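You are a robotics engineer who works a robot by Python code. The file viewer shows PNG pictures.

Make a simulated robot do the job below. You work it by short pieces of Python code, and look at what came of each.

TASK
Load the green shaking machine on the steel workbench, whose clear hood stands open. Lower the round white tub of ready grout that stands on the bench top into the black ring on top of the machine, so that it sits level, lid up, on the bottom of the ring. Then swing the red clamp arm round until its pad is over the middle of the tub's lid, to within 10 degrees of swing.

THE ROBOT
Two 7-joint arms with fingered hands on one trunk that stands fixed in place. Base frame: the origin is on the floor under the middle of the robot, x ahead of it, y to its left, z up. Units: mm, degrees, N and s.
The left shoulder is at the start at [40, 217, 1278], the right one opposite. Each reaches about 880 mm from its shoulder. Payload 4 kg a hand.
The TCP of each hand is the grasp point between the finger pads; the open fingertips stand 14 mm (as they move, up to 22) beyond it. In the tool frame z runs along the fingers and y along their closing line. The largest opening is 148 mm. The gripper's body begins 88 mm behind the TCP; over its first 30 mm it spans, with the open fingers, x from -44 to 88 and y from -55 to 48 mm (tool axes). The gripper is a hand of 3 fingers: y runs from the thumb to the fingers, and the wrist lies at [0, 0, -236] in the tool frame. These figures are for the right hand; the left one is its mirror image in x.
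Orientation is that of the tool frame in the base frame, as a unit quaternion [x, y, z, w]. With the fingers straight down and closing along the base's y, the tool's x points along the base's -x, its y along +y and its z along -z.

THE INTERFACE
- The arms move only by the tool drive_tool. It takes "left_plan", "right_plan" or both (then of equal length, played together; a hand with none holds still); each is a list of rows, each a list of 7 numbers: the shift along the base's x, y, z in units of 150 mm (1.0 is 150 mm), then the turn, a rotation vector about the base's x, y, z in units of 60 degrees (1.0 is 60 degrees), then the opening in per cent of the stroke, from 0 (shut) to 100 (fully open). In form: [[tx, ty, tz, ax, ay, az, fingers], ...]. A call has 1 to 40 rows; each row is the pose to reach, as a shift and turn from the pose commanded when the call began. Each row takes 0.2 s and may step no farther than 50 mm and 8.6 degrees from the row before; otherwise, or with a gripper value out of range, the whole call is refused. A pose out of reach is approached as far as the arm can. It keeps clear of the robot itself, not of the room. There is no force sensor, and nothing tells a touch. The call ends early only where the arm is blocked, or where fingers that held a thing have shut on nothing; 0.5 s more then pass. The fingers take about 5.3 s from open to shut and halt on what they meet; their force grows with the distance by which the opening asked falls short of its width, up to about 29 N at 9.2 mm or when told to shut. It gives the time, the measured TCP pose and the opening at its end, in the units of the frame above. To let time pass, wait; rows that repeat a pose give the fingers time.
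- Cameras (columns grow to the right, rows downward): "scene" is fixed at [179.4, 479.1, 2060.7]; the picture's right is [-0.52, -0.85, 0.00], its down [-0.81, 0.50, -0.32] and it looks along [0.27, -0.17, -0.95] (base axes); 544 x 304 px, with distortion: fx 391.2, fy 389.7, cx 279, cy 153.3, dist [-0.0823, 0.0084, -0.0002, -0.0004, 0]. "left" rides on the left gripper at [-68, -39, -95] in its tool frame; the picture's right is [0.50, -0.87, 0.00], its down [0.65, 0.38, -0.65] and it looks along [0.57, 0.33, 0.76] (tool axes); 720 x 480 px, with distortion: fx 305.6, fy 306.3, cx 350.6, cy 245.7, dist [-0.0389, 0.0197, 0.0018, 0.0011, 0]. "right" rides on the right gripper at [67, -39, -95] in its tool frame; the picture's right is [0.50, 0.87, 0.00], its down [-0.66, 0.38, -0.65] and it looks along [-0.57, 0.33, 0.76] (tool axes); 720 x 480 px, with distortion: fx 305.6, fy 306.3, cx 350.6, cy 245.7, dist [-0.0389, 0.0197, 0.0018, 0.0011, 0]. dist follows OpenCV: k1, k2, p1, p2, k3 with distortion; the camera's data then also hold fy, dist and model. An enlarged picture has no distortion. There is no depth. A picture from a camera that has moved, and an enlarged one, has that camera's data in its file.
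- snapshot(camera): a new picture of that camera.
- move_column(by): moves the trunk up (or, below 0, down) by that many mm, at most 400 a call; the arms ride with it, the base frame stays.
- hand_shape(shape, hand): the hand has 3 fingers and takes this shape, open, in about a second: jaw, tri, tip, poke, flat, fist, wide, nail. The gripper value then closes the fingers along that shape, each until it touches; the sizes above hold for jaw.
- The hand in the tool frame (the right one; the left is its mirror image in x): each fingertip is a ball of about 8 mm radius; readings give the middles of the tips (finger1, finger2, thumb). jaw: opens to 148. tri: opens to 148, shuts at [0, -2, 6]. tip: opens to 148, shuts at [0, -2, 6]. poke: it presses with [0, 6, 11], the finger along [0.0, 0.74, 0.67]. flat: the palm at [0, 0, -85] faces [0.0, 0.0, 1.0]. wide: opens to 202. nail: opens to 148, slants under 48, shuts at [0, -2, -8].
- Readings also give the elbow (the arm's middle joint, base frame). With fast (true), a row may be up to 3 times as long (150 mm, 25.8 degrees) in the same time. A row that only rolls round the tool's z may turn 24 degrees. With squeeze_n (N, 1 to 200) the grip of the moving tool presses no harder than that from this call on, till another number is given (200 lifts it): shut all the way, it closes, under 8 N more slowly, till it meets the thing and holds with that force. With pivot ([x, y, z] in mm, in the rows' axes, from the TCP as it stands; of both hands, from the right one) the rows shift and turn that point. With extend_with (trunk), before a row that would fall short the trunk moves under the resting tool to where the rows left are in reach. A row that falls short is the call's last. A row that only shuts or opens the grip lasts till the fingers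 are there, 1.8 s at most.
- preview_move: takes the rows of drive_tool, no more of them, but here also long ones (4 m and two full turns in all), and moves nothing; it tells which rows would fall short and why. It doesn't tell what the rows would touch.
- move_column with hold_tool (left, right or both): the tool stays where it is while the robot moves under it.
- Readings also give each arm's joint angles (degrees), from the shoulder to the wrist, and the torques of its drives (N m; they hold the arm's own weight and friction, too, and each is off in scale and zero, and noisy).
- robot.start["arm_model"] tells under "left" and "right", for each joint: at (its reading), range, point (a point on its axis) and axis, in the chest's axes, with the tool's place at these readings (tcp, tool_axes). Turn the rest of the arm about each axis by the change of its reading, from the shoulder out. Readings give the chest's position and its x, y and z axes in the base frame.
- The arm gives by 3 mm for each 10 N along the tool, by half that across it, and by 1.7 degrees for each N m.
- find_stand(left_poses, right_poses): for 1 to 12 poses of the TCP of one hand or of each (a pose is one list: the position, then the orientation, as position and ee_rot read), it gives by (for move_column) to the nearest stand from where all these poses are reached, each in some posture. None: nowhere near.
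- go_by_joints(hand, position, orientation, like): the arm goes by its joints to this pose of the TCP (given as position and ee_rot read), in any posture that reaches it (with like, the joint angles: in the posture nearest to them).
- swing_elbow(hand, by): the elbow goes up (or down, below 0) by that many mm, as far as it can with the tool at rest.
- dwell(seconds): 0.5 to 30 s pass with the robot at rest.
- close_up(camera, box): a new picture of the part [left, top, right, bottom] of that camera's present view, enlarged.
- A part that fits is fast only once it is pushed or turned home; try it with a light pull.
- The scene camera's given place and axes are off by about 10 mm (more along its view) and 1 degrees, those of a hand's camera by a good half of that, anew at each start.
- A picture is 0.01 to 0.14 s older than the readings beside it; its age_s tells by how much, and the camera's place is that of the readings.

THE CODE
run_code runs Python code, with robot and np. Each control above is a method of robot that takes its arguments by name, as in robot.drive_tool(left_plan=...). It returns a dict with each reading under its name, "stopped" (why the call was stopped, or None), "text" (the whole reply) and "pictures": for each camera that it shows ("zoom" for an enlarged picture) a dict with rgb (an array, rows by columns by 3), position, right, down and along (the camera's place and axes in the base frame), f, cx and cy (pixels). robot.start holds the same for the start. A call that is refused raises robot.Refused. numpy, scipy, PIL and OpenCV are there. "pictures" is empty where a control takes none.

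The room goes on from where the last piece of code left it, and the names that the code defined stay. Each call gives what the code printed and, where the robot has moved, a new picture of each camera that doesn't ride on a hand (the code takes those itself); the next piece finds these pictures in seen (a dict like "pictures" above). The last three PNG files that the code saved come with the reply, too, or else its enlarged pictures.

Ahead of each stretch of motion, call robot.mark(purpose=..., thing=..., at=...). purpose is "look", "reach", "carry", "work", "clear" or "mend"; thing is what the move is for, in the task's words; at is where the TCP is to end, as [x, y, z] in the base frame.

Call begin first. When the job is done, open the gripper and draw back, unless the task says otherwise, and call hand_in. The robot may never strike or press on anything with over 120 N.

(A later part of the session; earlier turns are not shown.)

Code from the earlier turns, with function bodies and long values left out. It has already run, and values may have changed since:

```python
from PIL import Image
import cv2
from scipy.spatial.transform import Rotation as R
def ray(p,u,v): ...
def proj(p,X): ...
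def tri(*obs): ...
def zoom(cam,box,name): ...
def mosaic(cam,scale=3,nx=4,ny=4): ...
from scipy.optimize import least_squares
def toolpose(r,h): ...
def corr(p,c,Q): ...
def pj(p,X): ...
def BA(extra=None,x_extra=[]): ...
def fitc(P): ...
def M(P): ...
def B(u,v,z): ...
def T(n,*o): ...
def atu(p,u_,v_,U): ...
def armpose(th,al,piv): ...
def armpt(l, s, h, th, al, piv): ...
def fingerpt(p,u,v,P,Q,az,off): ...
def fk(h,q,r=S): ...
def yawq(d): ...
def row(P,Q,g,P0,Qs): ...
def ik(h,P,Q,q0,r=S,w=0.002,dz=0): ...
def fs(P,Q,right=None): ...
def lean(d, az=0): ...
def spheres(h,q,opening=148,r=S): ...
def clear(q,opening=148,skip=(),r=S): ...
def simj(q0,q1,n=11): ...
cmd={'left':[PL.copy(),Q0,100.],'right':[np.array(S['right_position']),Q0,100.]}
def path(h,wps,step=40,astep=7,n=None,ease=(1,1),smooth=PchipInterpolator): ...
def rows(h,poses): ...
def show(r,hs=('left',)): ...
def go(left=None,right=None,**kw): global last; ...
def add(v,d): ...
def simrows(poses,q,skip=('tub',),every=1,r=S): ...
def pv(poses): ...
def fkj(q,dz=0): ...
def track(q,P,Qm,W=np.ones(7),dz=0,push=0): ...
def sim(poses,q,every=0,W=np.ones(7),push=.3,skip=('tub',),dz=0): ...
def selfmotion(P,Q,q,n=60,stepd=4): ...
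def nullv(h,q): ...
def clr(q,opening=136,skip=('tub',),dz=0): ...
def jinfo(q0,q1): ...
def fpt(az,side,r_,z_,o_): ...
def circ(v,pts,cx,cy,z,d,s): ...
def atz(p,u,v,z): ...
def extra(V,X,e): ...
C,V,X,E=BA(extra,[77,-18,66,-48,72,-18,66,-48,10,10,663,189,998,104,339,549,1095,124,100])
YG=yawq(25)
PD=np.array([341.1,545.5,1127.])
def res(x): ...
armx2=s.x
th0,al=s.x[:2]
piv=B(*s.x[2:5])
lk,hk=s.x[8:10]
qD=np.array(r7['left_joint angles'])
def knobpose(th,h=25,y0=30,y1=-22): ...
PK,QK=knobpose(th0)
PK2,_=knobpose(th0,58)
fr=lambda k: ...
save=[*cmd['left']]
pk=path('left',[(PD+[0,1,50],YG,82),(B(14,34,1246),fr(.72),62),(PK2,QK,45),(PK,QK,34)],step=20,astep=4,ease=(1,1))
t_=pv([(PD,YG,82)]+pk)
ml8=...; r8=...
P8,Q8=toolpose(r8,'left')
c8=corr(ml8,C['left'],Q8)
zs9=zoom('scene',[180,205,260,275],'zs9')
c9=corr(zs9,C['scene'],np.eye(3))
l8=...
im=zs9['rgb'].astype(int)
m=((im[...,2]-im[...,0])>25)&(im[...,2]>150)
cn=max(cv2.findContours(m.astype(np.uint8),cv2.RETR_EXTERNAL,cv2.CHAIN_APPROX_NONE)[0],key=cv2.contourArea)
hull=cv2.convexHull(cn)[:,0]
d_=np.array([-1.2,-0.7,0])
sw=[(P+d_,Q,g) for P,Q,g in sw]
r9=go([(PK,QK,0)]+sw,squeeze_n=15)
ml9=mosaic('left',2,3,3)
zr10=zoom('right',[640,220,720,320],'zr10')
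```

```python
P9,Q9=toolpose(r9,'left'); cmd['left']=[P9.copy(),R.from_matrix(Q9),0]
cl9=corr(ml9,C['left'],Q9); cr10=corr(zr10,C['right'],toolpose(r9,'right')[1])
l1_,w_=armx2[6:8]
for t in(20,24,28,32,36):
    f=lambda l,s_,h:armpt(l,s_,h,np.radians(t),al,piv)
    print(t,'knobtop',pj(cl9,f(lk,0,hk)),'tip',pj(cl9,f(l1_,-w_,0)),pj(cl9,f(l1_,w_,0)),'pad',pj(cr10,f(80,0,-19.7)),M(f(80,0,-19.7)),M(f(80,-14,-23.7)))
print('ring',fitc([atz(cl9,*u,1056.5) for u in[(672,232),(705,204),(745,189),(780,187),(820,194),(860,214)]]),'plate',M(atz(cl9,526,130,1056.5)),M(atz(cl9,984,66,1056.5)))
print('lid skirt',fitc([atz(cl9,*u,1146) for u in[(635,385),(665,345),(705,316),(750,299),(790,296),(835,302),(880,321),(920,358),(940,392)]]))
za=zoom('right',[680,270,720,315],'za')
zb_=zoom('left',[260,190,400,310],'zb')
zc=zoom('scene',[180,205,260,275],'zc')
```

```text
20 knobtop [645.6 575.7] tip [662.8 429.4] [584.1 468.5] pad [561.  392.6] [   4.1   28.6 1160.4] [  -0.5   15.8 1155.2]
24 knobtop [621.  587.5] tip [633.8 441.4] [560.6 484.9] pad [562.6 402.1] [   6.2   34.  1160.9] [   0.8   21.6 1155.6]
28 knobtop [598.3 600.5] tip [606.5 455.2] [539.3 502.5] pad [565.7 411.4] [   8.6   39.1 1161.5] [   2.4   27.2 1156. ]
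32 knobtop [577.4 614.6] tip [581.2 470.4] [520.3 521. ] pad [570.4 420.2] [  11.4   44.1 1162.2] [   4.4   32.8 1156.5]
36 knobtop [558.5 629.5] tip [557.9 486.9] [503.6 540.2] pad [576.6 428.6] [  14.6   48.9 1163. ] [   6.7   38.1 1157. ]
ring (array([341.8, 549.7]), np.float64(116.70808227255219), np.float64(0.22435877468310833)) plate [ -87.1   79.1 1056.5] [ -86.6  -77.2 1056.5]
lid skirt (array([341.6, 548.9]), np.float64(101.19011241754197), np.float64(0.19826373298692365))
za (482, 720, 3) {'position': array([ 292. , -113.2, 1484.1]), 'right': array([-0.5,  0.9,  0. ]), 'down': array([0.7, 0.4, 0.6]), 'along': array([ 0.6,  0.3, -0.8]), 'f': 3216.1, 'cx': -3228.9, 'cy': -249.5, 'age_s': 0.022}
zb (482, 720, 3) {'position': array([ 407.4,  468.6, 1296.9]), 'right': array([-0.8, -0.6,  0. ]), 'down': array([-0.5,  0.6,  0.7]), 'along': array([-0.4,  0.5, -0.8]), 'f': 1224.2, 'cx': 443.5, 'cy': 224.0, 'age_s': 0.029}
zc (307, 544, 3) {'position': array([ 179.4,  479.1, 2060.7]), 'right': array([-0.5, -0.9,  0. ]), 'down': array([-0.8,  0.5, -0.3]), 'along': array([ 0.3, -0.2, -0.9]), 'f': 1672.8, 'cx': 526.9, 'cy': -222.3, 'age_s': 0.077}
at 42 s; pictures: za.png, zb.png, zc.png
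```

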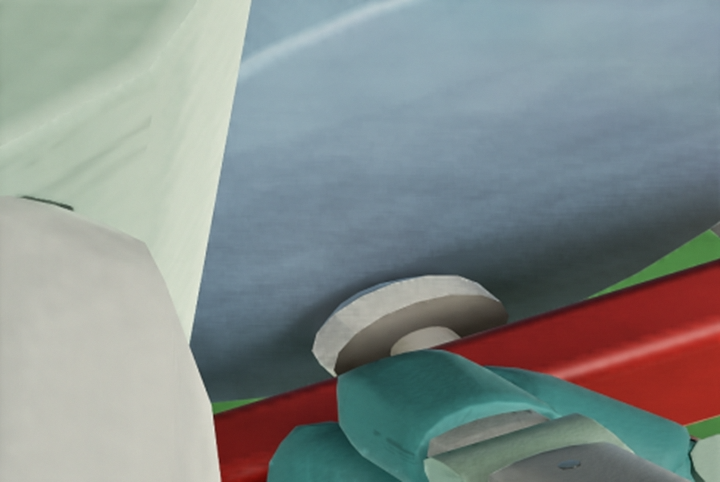

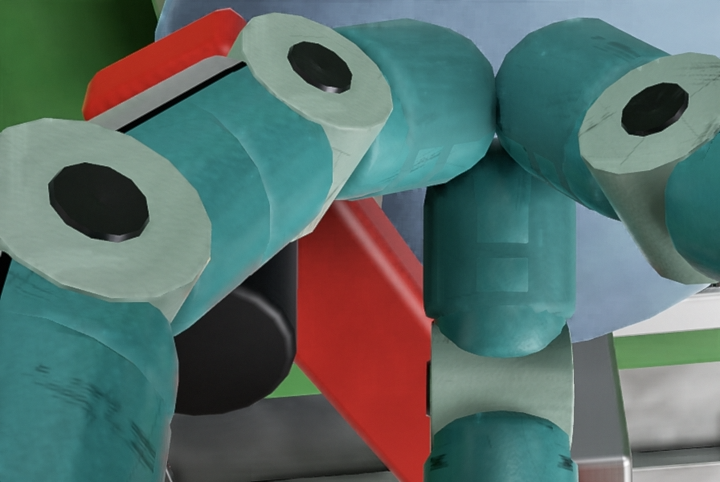

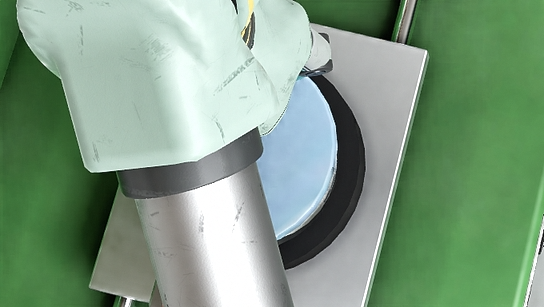

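```python
def knob2(deg,h=23):
    th=np.radians(deg); Qa,ax=armpose(th,al,piv); return armpt(lk,0,h,th,al,piv),R.from_matrix(Qa)*yawq(15)
PK,QK=knob2(21); PK2,_=knob2(21,54); Qn=cmd['left'][1]
fr=lambda k:R.from_rotvec((QK*Qn.inv()).as_rotvec()*k)*Qn
pk=path('left',[(P9+[2,3,30],fr(.3),25),(PK2,fr(.85),33),(PK,QK,33)],step=16,astep=7.5,ease=(1,1))
print(len(pk),sim(pk,np.array(r9['left_joint angles']),1,skip=('tub','ring','knob','arm')))
sw2=[(*knob2(t),0) for t in(20,18,15.5,13,10.5,8,5.5,3,1,0)]
t_=pv(pk+sw2); print(t_)
```

```text
0 [ 358.   529.3 1209.4] [ 146.6   80.5 -123.    98.  -136.9  145.8 -150.7] 0.0 elb [ 184.8 -147.2 1336.9] [(32, 'sideL', 'fore'), (50, 'sideR', 'cam')]
1 [ 358.4  529.9 1221.2] [ 147.8   79.7 -122.7   97.1 -138.3  148.1 -147.7] 0.0 elb [ 183.  -147.2 1342.4] [(33, 'sideL', 'fore'), (50, 'sideR', 'cam')]
2 [ 359.4  531.5 1232.2] [ 148.6   79.  -122.2   96.1 -140.   150.2 -142.9] 0.0 elb [ 181.1 -147.1 1347.5] [(34, 'sideL', 'fore'), (52, 'sideR', 'cam')]
3 [ 361.1  534.1 1233.7] [ 147.8   79.  -121.1   95.8 -140.9  150.4 -136.6] 0.0 elb [ 180.7 -146.7 1347.1] [(34, 'sideL', 'fore'), (54, 'sideR', 'cam')]
4 [ 364.7  539.7 1234. ] [ 146.7   78.9 -120.    94.9 -141.8  150.1 -130.5] 0.0 elb [ 179.6 -145.8 1346.7] [(33, 'sideL', 'fore'), (59, 'sideR', 'cam')]
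5 [ 369.1  546.8 1234.2] [ 145.4   78.7 -119.    93.5 -142.6  149.6 -124.6] 0.0 elb [ 177.8 -144.7 1346.8] [(31, 'sideL', 'fore'), (65, 'front', 'wrist')]
6 [ 373.5  553.9 1234.3] [ 144.1   78.4 -117.9   92.  -143.4  149.  -118.7] 0.0 elb [ 175.7 -143.3 1347.1] [(30, 'sideL', 'fore'), (66, 'front', 'wrist')]
7 [ 376.6  558.7 1234.2] [ 142.8   78.3 -116.7   91.2 -144.3  148.8 -112.5] 0.0 elb [ 174.2 -142.2 1346.9] [(30, 'sideL', 'fore'), (66, 'front', 'wrist')]
8 [ 377.7  560.3 1221.2] [ 139.8   79.5 -114.7   92.5 -143.8  146.5 -105.4] 0.0 elb [ 176.5 -141.9 1338.5] [(28, 'sideL', 'fore'), (62, 'post', 'finger')]
9 [ 378.   560.7 1209.4] [ 137.5   80.5 -113.5   93.8 -142.9  144.2 -101. ] 0.0 elb [ 179.  -142.2 1331.7] [(27, 'sideL', 'fore'), (58, 'post', 'finger')]
10 [ 378.1  560.8 1203.4] [ 136.5   80.9 -113.1   94.4 -142.3  143.   -98.9] 0.0 elb [ 180.3 -142.4 1328.5] [(27, 'sideL', 'fore'), (57, 'post', 'finger')]
11 (array([ 136.5,   80.9, -113.1,   94.4, -142.3,  143. ,  -98.9]), (27, 'sideL', 'fore'), np.float64(0.000564867190746509), np.float64(7.112690465521766))
every row is in reach
at 42 s; pictures: scene
```

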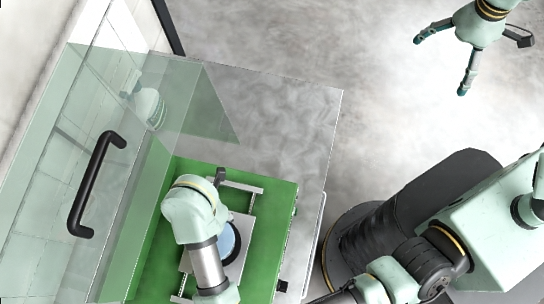

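```python
pk=path('left',[(P9+[1,1,28],fr(.15),33),(PK2+d_,fr(.88),33),(PK+d_,QK,33)],step=16,astep=7.5,ease=(1,1))
pk=[(P,Q,33) for P,Q,g in pk]
robot.mark(purpose='mend',thing='red clamp arm',at=(PK+d_).tolist())
r10=go(pk,squeeze_n=200)
ml10=mosaic('left',2,3,3); Image.fromarray(ml10['rgb']).save('ml10.png')
za2=zoom('right',[680,270,720,315],'za2')
P10,Q10=toolpose(r10,'left'); c10=corr(ml10,C['left'],Q10)
for t in(19,21,23):
    f=lambda l,s_,h:armpt(l,s_,h,np.radians(t),al,piv); print(t,pj(c10,f(lk,0,hk)),pj(c10,f(-9.6,0,0)))
```

```text
t 45.4 stopped None chest [4.1, 3.0, 1276.8]
  left position [376.5, 559.9, 1203.0]
  left ee_rot [-0.305, 0.951, 0.028, 0.034]
  left grip_width 47.7
  left fingertips [[-27.8, 15.8, 5.4], [27.3, 15.5, 5.3], [-0.3, -32.6, 6.1]]
  left joint angles [136.3, 81.2, -112.6, 94.7, -142.9, 143.6, -99.0]
  left joint torques [7.47, -11.26, 6.29, -0.25, 0.12, -0.08, 0.09]
  left elbow [106.8, 572.9, 1331.0]
za2 (482, 720, 3) {'position': array([ 291.1, -113.2, 1484. ]), 'right': array([-0.5,  0.9, -0. ]), 'down': array([0.7, 0.4, 0.7]), 'along': array([ 0.6,  0.3, -0.8]), 'f': 3216.1, 'cx': -3228.9, 'cy': -249.5, 'age_s': 0.017}
19 [805.6 534.5] [614.7 678.4]
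21 [792.6 528.4] [615.6 678.7]
23 [779.1 522.7] [616.5 678.9]
at 45 s; pictures: scene, ml10.png, za2.png
```

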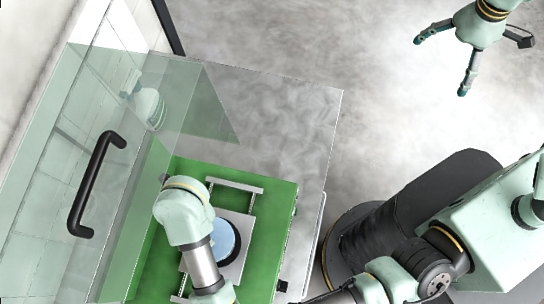

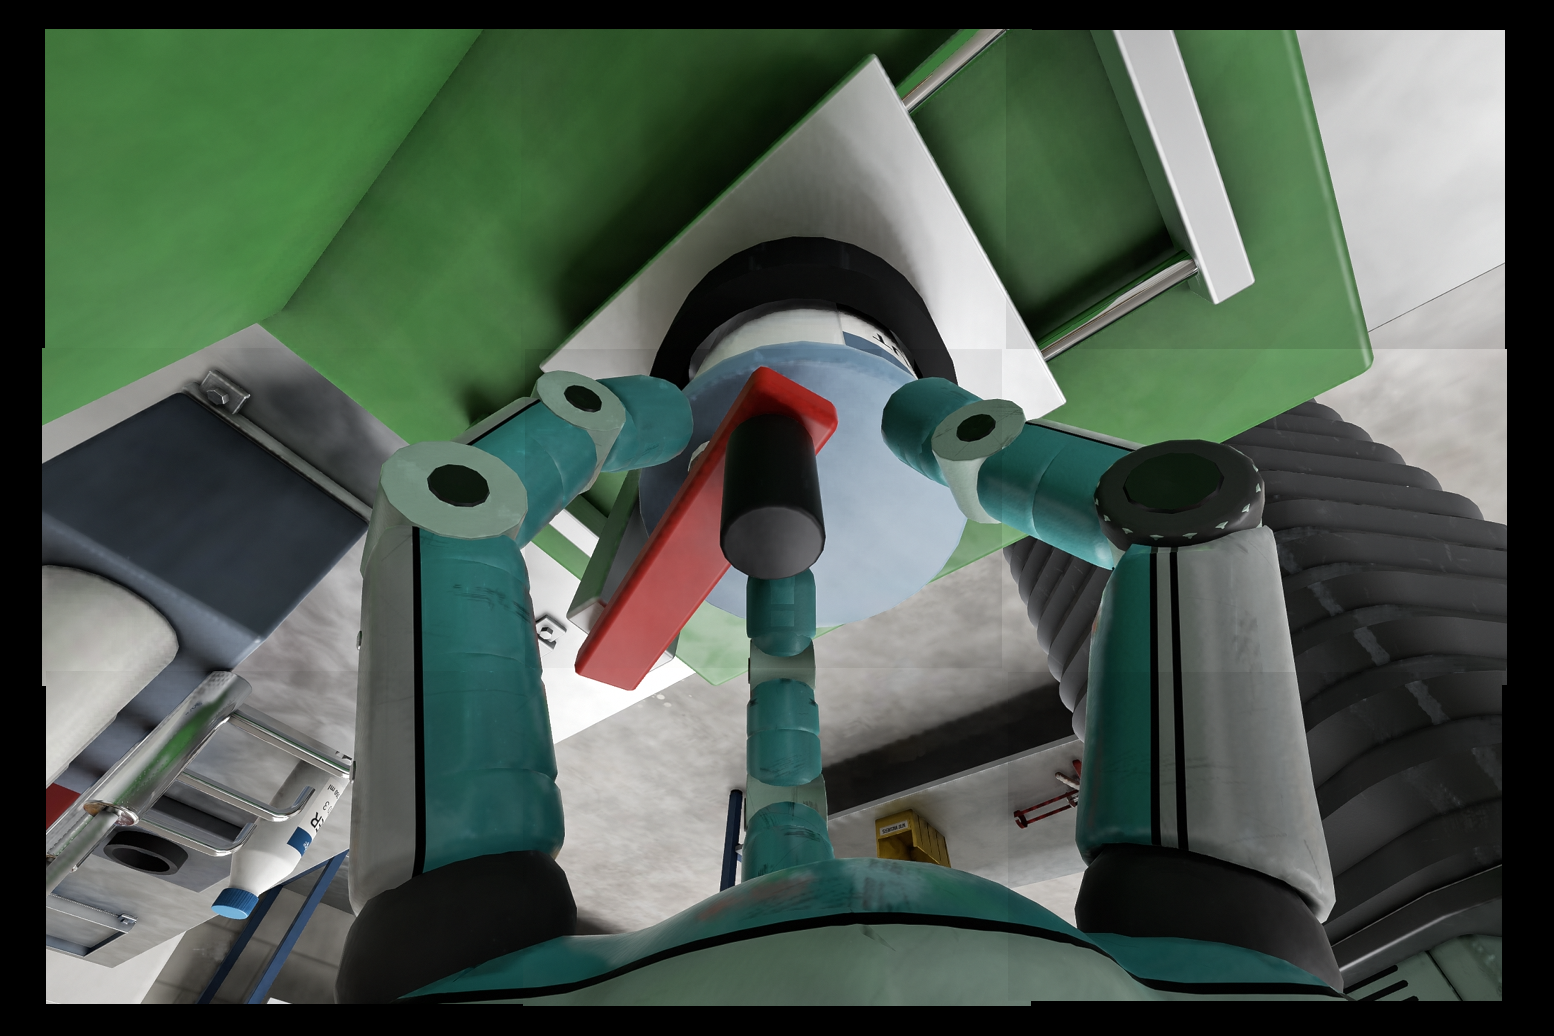

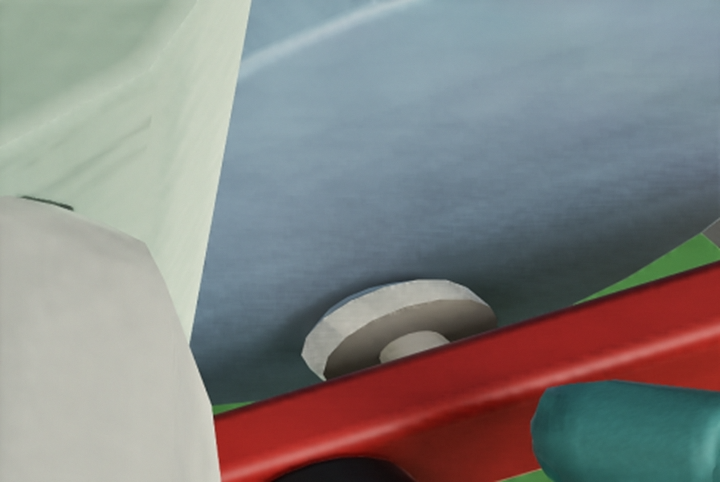

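```python
print('plate',M(atz(c10,875,55,1056.5)),M(atz(c10,1066,403,1056.5)),M(atz(c10,541,368,1056.5)))
d2=d_+[-0.8,2.5,0]
sw2=[(PK+d2,QK,25),(PK+d2,QK,0)]+[(knob2(t)[0]+d2,knob2(t)[1],0) for t in(20,18,15.5,13,10.5,8,5.5,3,1,0)]
robot.mark(purpose='work',thing='red clamp arm',at=sw2[-1][0].tolist())
r11=go(sw2)
ml11=mosaic('left',2,3,3); Image.fromarray(ml11['rgb']).save('ml11.png')
za3=zoom('right',[660,230,720,315],'za3')
zc3=zoom('scene',[180,205,260,275],'zc3')
P11,Q11=toolpose(r11,'left'); c11=corr(ml11,C['left'],Q11)
for t in(-3,0,3,6,10,20):
    f=lambda l,s_,h:armpt(l,s_,h,np.radians(t),al,piv); print(t,pj(c11,f(lk,0,hk)),pj(c11,f(-9.6,0,0)))
```

```text
plate [ -86.7   80.5 1056.5] [ -85.3  -77.4 1056.5] [  91.1   80.9 1056.5]
t 49.6 stopped None chest [6.5, 3.7, 1277.1]
  left position [358.5, 537.6, 1200.4]
  left ee_rot [-0.129, 0.992, 0.004, 0.003]
  left grip_width 16.9
  left fingertips [[-13.5, 7.5, 5.9], [12.0, 8.6, 5.1], [0.6, -14.0, 5.4]]
  left joint angles [139.7, 82.4, -114.9, 98.3, -141.1, 148.2, -119.1]
  left joint torques [8.02, -11.59, 6.28, 0.52, 1.64, 2.2, 0.05]
  left elbow [99.6, 574.0, 1325.7]
za3 (482, 720, 3) {'position': array([ 292.2, -112. , 1482.9]), 'right': array([-0.5,  0.9, -0. ]), 'down': array([0.7, 0.4, 0.7]), 'along': array([ 0.6,  0.3, -0.8]), 'f': 1707.9, 'cx': -1377.2, 'cy': 93.0, 'age_s': 0.019}
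zc3 (307, 544, 3) {'position': array([ 179.4,  479.1, 2060.7]), 'right': array([-0.5, -0.9,  0. ]), 'down': array([-0.8,  0.5, -0.3]), 'along': array([ 0.3, -0.2, -0.9]), 'f': 1672.8, 'cx': 526.9, 'cy': -222.3, 'age_s': 0.107}
-3 [833.2 539.9] [626.7 681.3]
0 [813.8 530.5] [628.  681.7]
3 [793.2 521.9] [629.3 682.1]
6 [771.5 514.1] [630.6 682.4]
10 [741.1 505.1] [632.5 682.8]
20 [658.4 490.7] [637.1 683.3]
at 50 s; pictures: scene, ml11.png, za3.png, zc3.png
```

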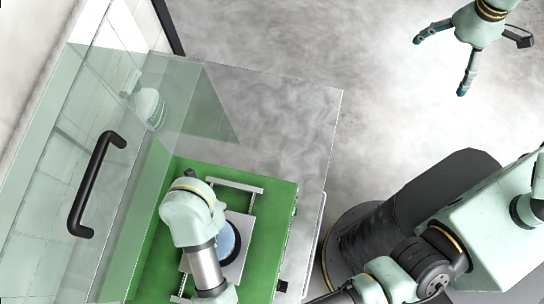

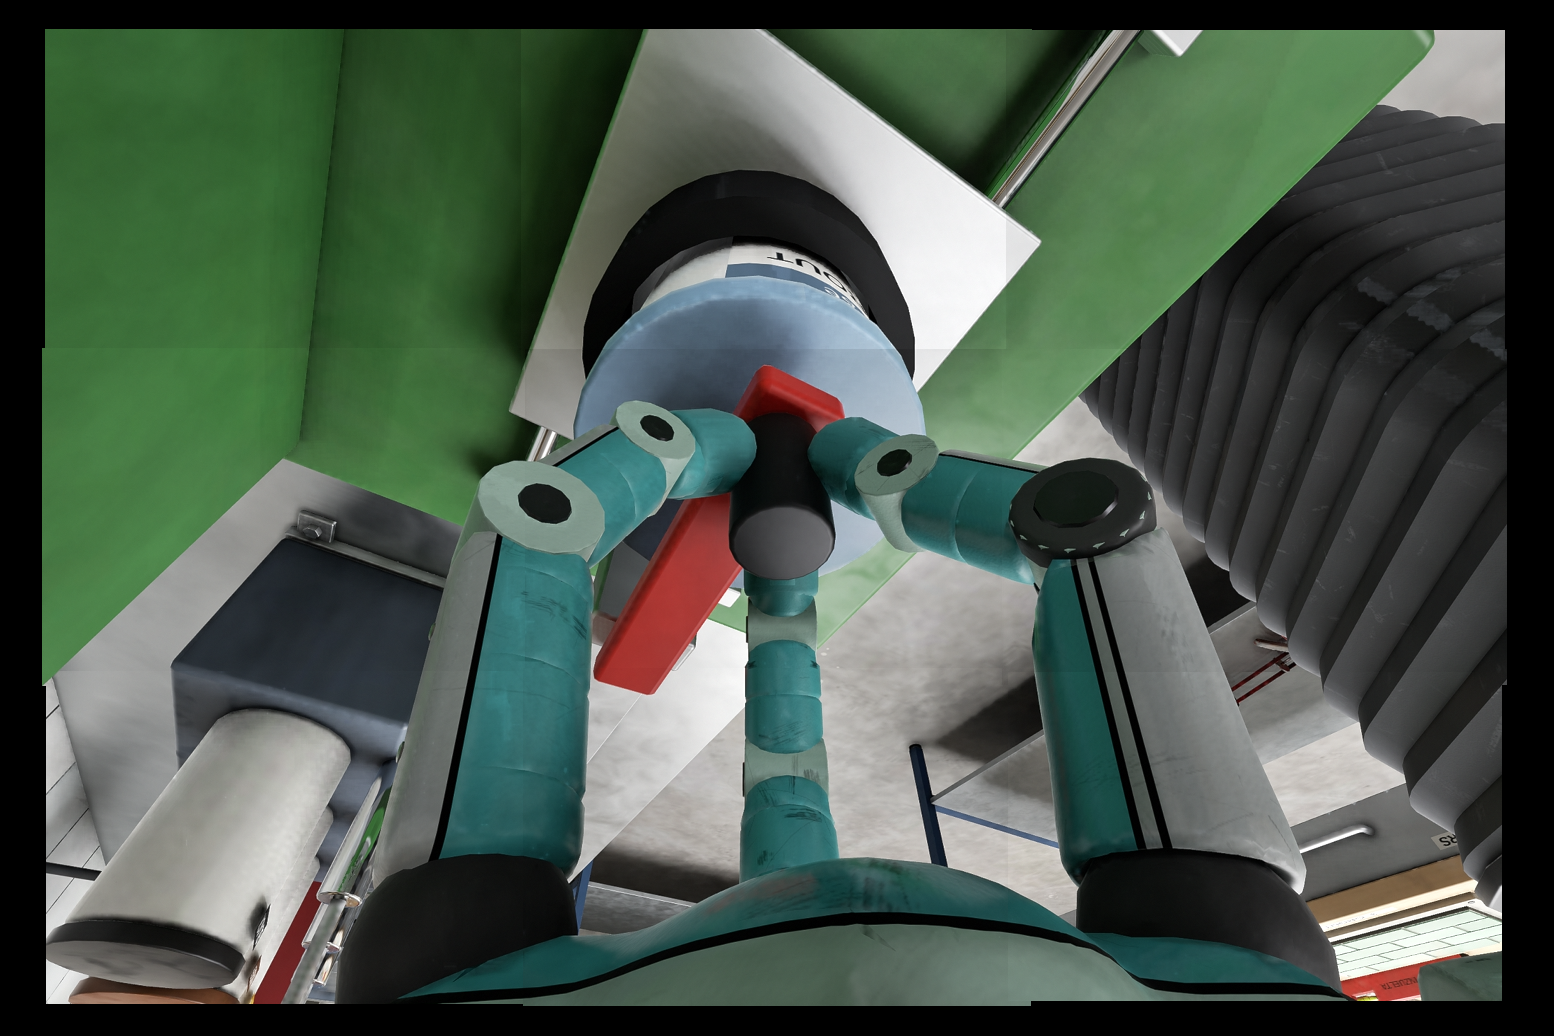

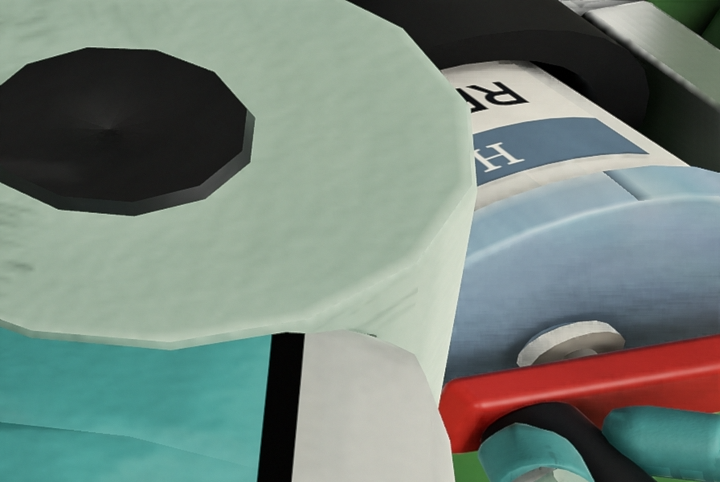

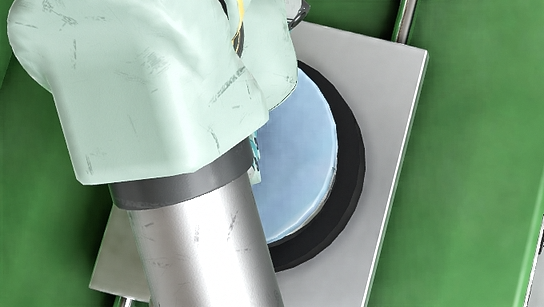

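```python
def angle(cam,fixed,armobs,lidpts):
    def res(x):
        c=corr(cam,x[:6],np.eye(3)); r=list(x[:3]/2.5)+list(x[3:6]/.4)
        for P,u in fixed: r+=list((pj(c,P)-u)/2)
        for l,u in armobs: r+=list((pj(c,armpt(*l,np.radians(x[6]),al,piv))-u)/3)
        return r
    s=least_squares(res,np.zeros(7)); c=corr(cam,s.x[:6],np.eye(3)); print('fit',s.x,np.round(s.fun[6:],1))
    cc,dd,e=fitc([atz(c,*u,1154) for u in lidpts]); print('lid',M(np.r_[cc,1154]),dd,e,'pad',M(armpt(80,0,-19.7,np.radians(s.x[6]),al,piv)))
angle(c11,[(X['pFR'],(1041,241)),(B(88.7,79,1056.5),(510,411)),(X['rbFL'],(1181,57))],[((lk,0,hk),(782,543)),((-9.6,w_,0),(593,682)),((-9.6,-w_,0),(655,697))],
 [(580,420),(598,368),(635,328),(690,302),(750,296),(815,308),(868,340),(905,388),(860,555),(838,567),(625,545)])
angle(c10,[(X['pFR'],(1066,403)),(B(88.7,79,1056.5),(541,368)),(X['pBR'],(875,55)),(X['rbFL'],(1216,304)),(X['rbFR'],(1254,281))],[((lk,0,hk),(773,542)),((-9.6,w_,0),(573,672)),((-9.6,-w_,0),(634,692))],
 [(740,368),(790,360),(850,365),(965,520),(935,580),(890,610),(830,625),(715,605),(645,520)])
```

```text
fit [ 2.5 -3.7 -3.3  0.4  0.4 -0.1  2.8] [ 3.  -0.9 -1.   0.8 -1.7  1.   0.3 -1.  -0.3 -0.4 -0.1  0.2]
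lid [  -0.6    0.2 1154. ] 102.83938204218758 0.5667117308162707 pad [  -0.6    4.5 1159.2]
fit [ 1.7 -5.  -3.6  0.4  0.5 -0.2 20.7] [ 3.1 -0.5 -0.6  0.4  0.4 -0.5 -1.6  0.8 -1.2  0.2  0.4 -0.9 -0.1  0.4  0.3  0.1]
lid [  -1.    -0.2 1154. ] 104.12767533418187 0.5310919756762177 pad [   4.4   29.5 1160.5]
at 50 s; pictures: none, as the robot has not moved
```

```python
Pe,Qe,_=cmd['left']; save=[*cmd['left']]; cmd['left']=[Pe,Qe,32]
PF=B(-85,-205,1250)
pr_=path('left',[(Pe+[0,0,30],Qe,42),(B(-40,-70,1242),Qe,55),(PF,Qe,70)],step=30,ease=(2,1))
print(sim(pr_,np.array(r11['left_joint angles']),2,skip=('tub','knob','arm')))
cmd['left']=save
plan=[(Pe,Qe,32)]+pr_; t_=pv(plan); print(t_)
if t_.startswith('every'):
    robot.mark(purpose='clear',thing='red clamp arm',at=PF.tolist())
    r12=go(plan)
    ml12=mosaic('left',2,3,3); Image.fromarray(ml12['rgb']).save('ml12.png')
    zc4=zoom('scene',[175,205,260,285],'zc4')
    ms12=mosaic('scene',3); Image.fromarray(ms12['rgb']).save('ms12.png')
```

```text
0 [ 356.2  533.7 1209.8] [ 140.6   81.5 -115.4   97.3 -141.5  150.1 -120.6] 0.0 elb [ 184.9 -145.8 1329.3] [(30, 'sideL', 'fore'), (55, 'post', 'finger')]
2 [ 347.7  520.2 1237.4] [ 146.6   79.8 -117.8   98.2 -144.7  157.8 -124.3] 0.0 elb [ 182.8 -147.2 1343.3] [(36, 'sideL', 'fore'), (62, 'front', 'wrist')]
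4 [ 319.3  473.  1241.9] [ 148.9   81.  -115.7  109.7 -141.8  161.7 -115.5] 0.0 elb [ 189.3 -151.1 1340.1] [(49, 'sideL', 'fore'), (49, 'sideR', 'cam')]
6 [ 293.3  424.3 1246.3] [ 145.8   80.3 -108.2  119.5 -132.4  159.6 -100.7] 0.0 elb [ 185.8 -149.4 1343.8] [(51, 'sideR', 'cam'), (59, 'sideL', 'elbow')]
8 [ 269.   374.7 1249.4] [ 139.5   77.6  -97.4  128.1 -117.9  152.1  -80.9] 0.0 elb [ 171.8 -142.5 1354.4] [(54, 'sideL', 'elbow'), (83, 'sideR', 'cam')]
10 [ 255.5  344.3 1250. ] [ 135.7   74.7  -90.9  132.6 -108.5  146.1  -67.7] 0.0 elb [ 157.1 -136.2 1364.3] [(53, 'sideL', 'elbow'), (110, 'sideR', 'cam')]
(array([ 135.7,   74.7,  -90.9,  132.6, -108.5,  146.1,  -67.7]), (30, 'sideL', 'fore'), np.float64(0.029623254006141454), np.float64(10.36624792796168))
every row is in reach
t 53.6 stopped None chest [3.7, 1.7, 1276.3]
  left position [254.1, 345.0, 1250.8]
  left ee_rot [-0.129, 0.992, 0.001, 0.0]
  left grip_width 101.3
  left fingertips [[-51.0, 29.9, 5.4], [51.8, 30.7, 5.6], [0.4, -59.6, 6.1]]
  left joint angles [136.1, 75.0, -90.9, 132.7, -109.0, 146.9, -68.6]
  left joint torques [5.88, -8.46, 4.3, -3.08, 0.18, -0.02, 0.09]
  left elbow [125.8, 560.1, 1366.8]
zc4 (307, 544, 3) {'position': array([ 179.4,  479.1, 2060.7]), 'right': array([-0.5, -0.9,  0. ]), 'down': array([-0.8,  0.5, -0.3]), 'along': array([ 0.3, -0.2, -0.9]), 'f': 1459.5, 'cx': 504.3, 'cy': -194.0, 'age_s': 0.049}
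at 54 s; pictures: scene, ml12.png, zc4.png, ms12.png
```

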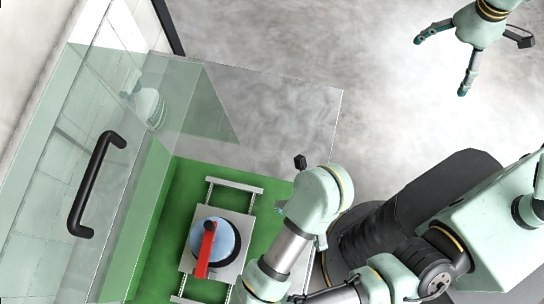

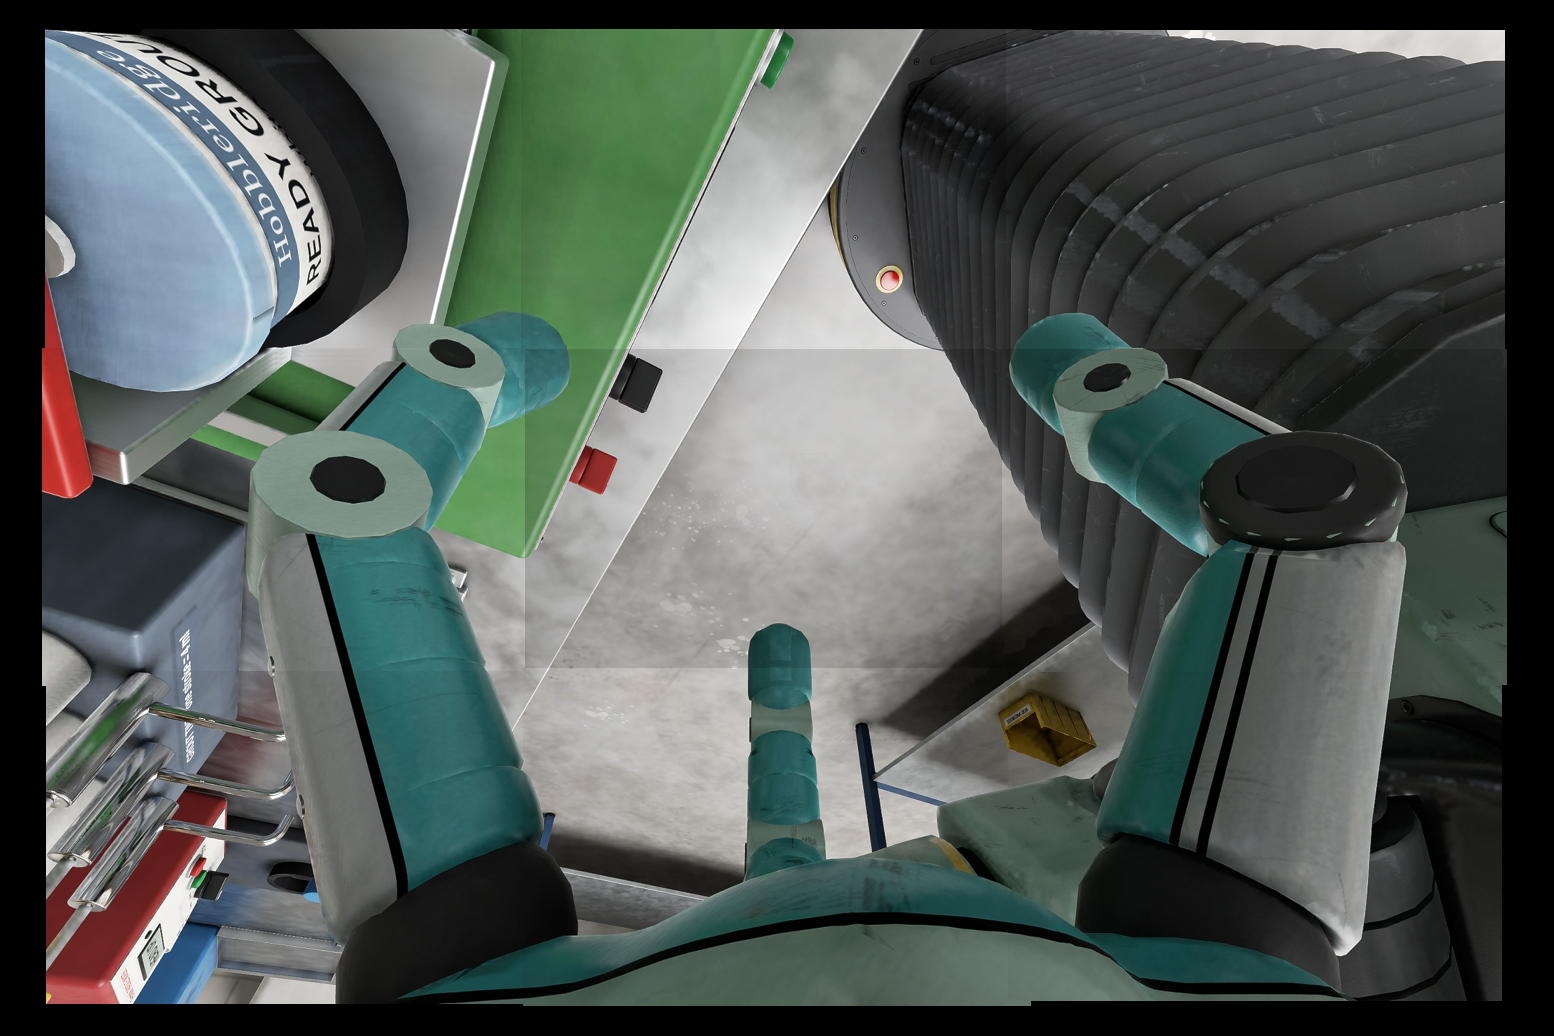

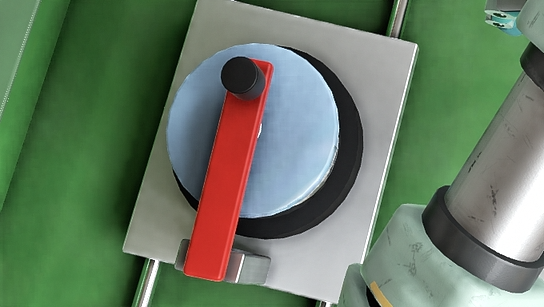

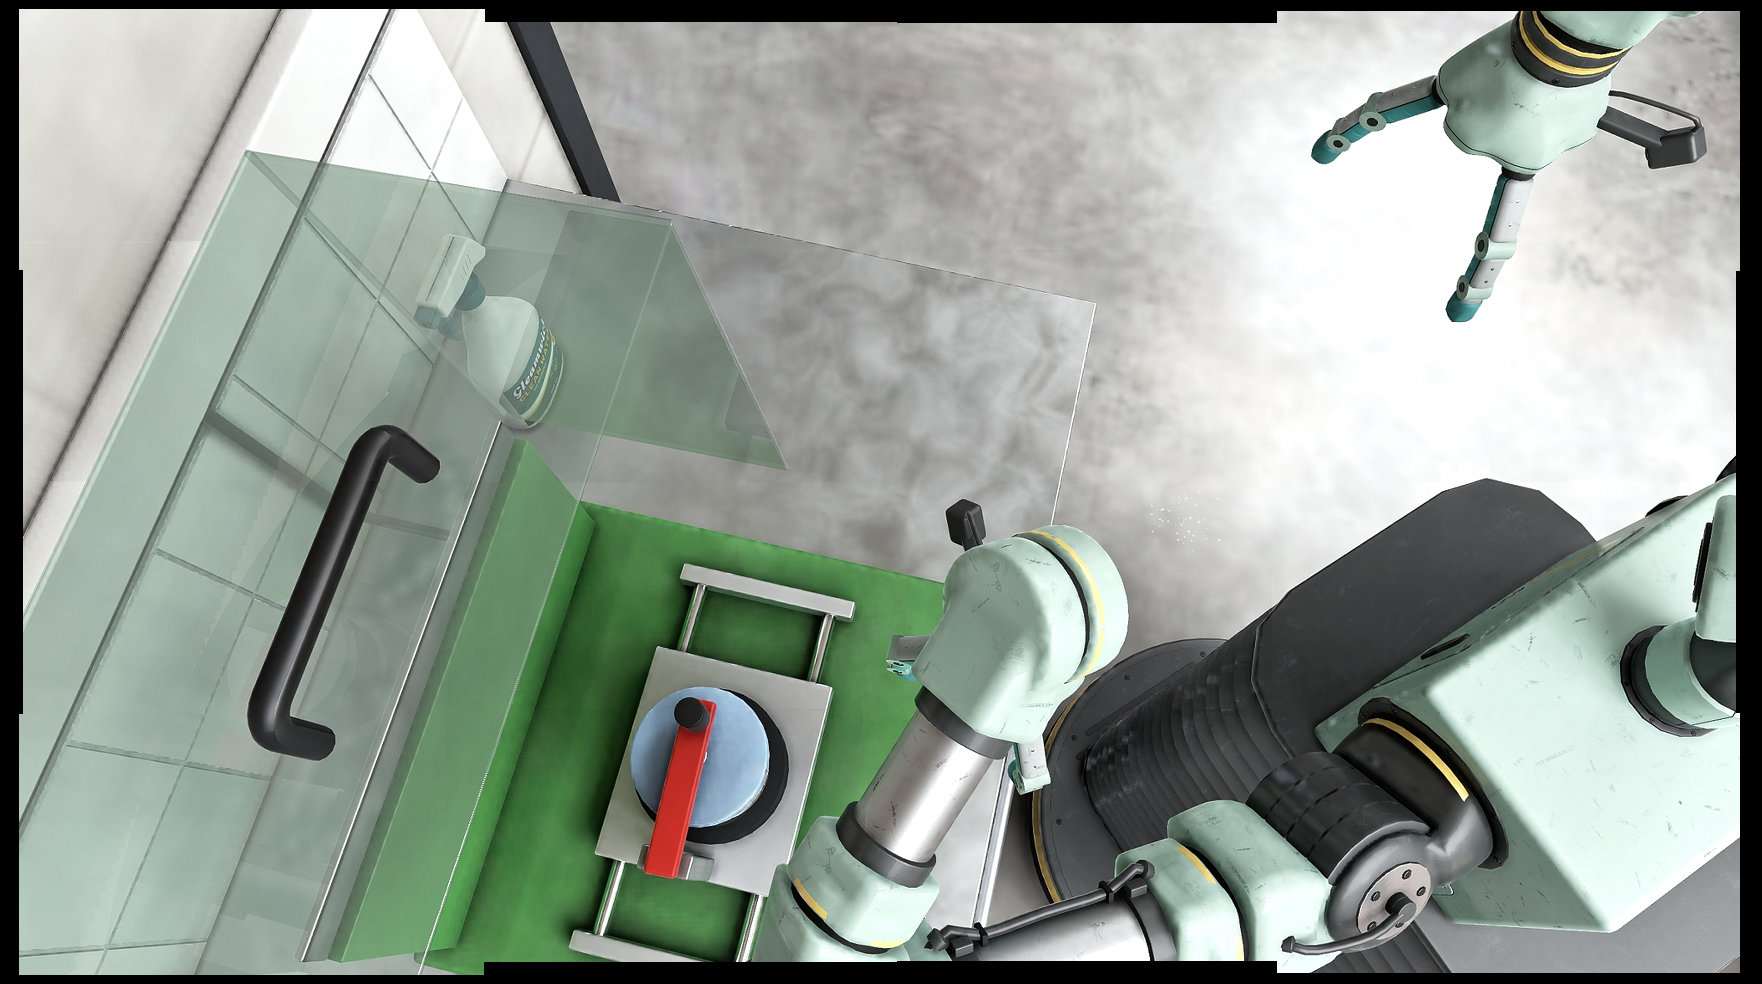

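```python
c=corr(zc4,C['scene'],np.eye(3))
root=(atz(c,184,275,1178.9)+atz(c,222,283,1178.9))/2; kn=atz(c,239,75,1212.4)
lid=fitc([atz(c,*u,1154.5) for u in[(166,135),(175,96),(205,62),(250,44),(295,55),(326,85),(335,140),(320,180),(285,207),(250,215),(180,183)]])
ring=fitc([atz(c,*u,1097.5) for u in[(300,51),(330,72),(300,228),(265,239),(240,236)]])
dv=(kn-root)[:2]; dv/=np.linalg.norm(dv); pvt=root[:2]+9.6*dv; dl=lid[0]-pvt
print('lid',M(np.r_[lid[0],1154.5]),lid[1:],'ring',M(np.r_[ring[0],1097]),'swing off',np.degrees(np.arctan2(dv[1],dv[0])-np.arctan2(dl[1],dl[0])),'pad-lid',pvt+80*dv-lid[0])
c12=corr(ml12,C['left'],toolpose(r12,'left')[1])
for z in(1150,1154.5,1159): print(z,fitc([atz(c12,*u,z) for u in[(50,70),(110,108),(170,165),(220,240),(248,310),(240,360),(205,386),(160,391),(110,384)]]))
print('carriage',M(atz(c,418,44,1056.5)))
```

```text
lid [   1.6    0.7 1154.5] (np.float64(104.5636185626794), np.float64(0.5289488780255927)) ring [   3.1    2.2 1097. ] swing off 2.91195932508947 pad-lid [2.1 3.6]
1150 (array([337.1, 557.1]), np.float64(105.39726959175054), np.float64(0.6212186210725666))
1154.5 (array([337.1, 552.1]), np.float64(103.1044342966406), np.float64(0.6077044950816411))
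1159 (array([337. , 547.2]), np.float64(100.81159900154864), np.float64(0.5941903690906707))
carriage [ -86.4  -79.1 1056.5]
at 54 s; pictures: none, as the robot has not moved
```

Request:
hand_in()

```text
Handed in.
```

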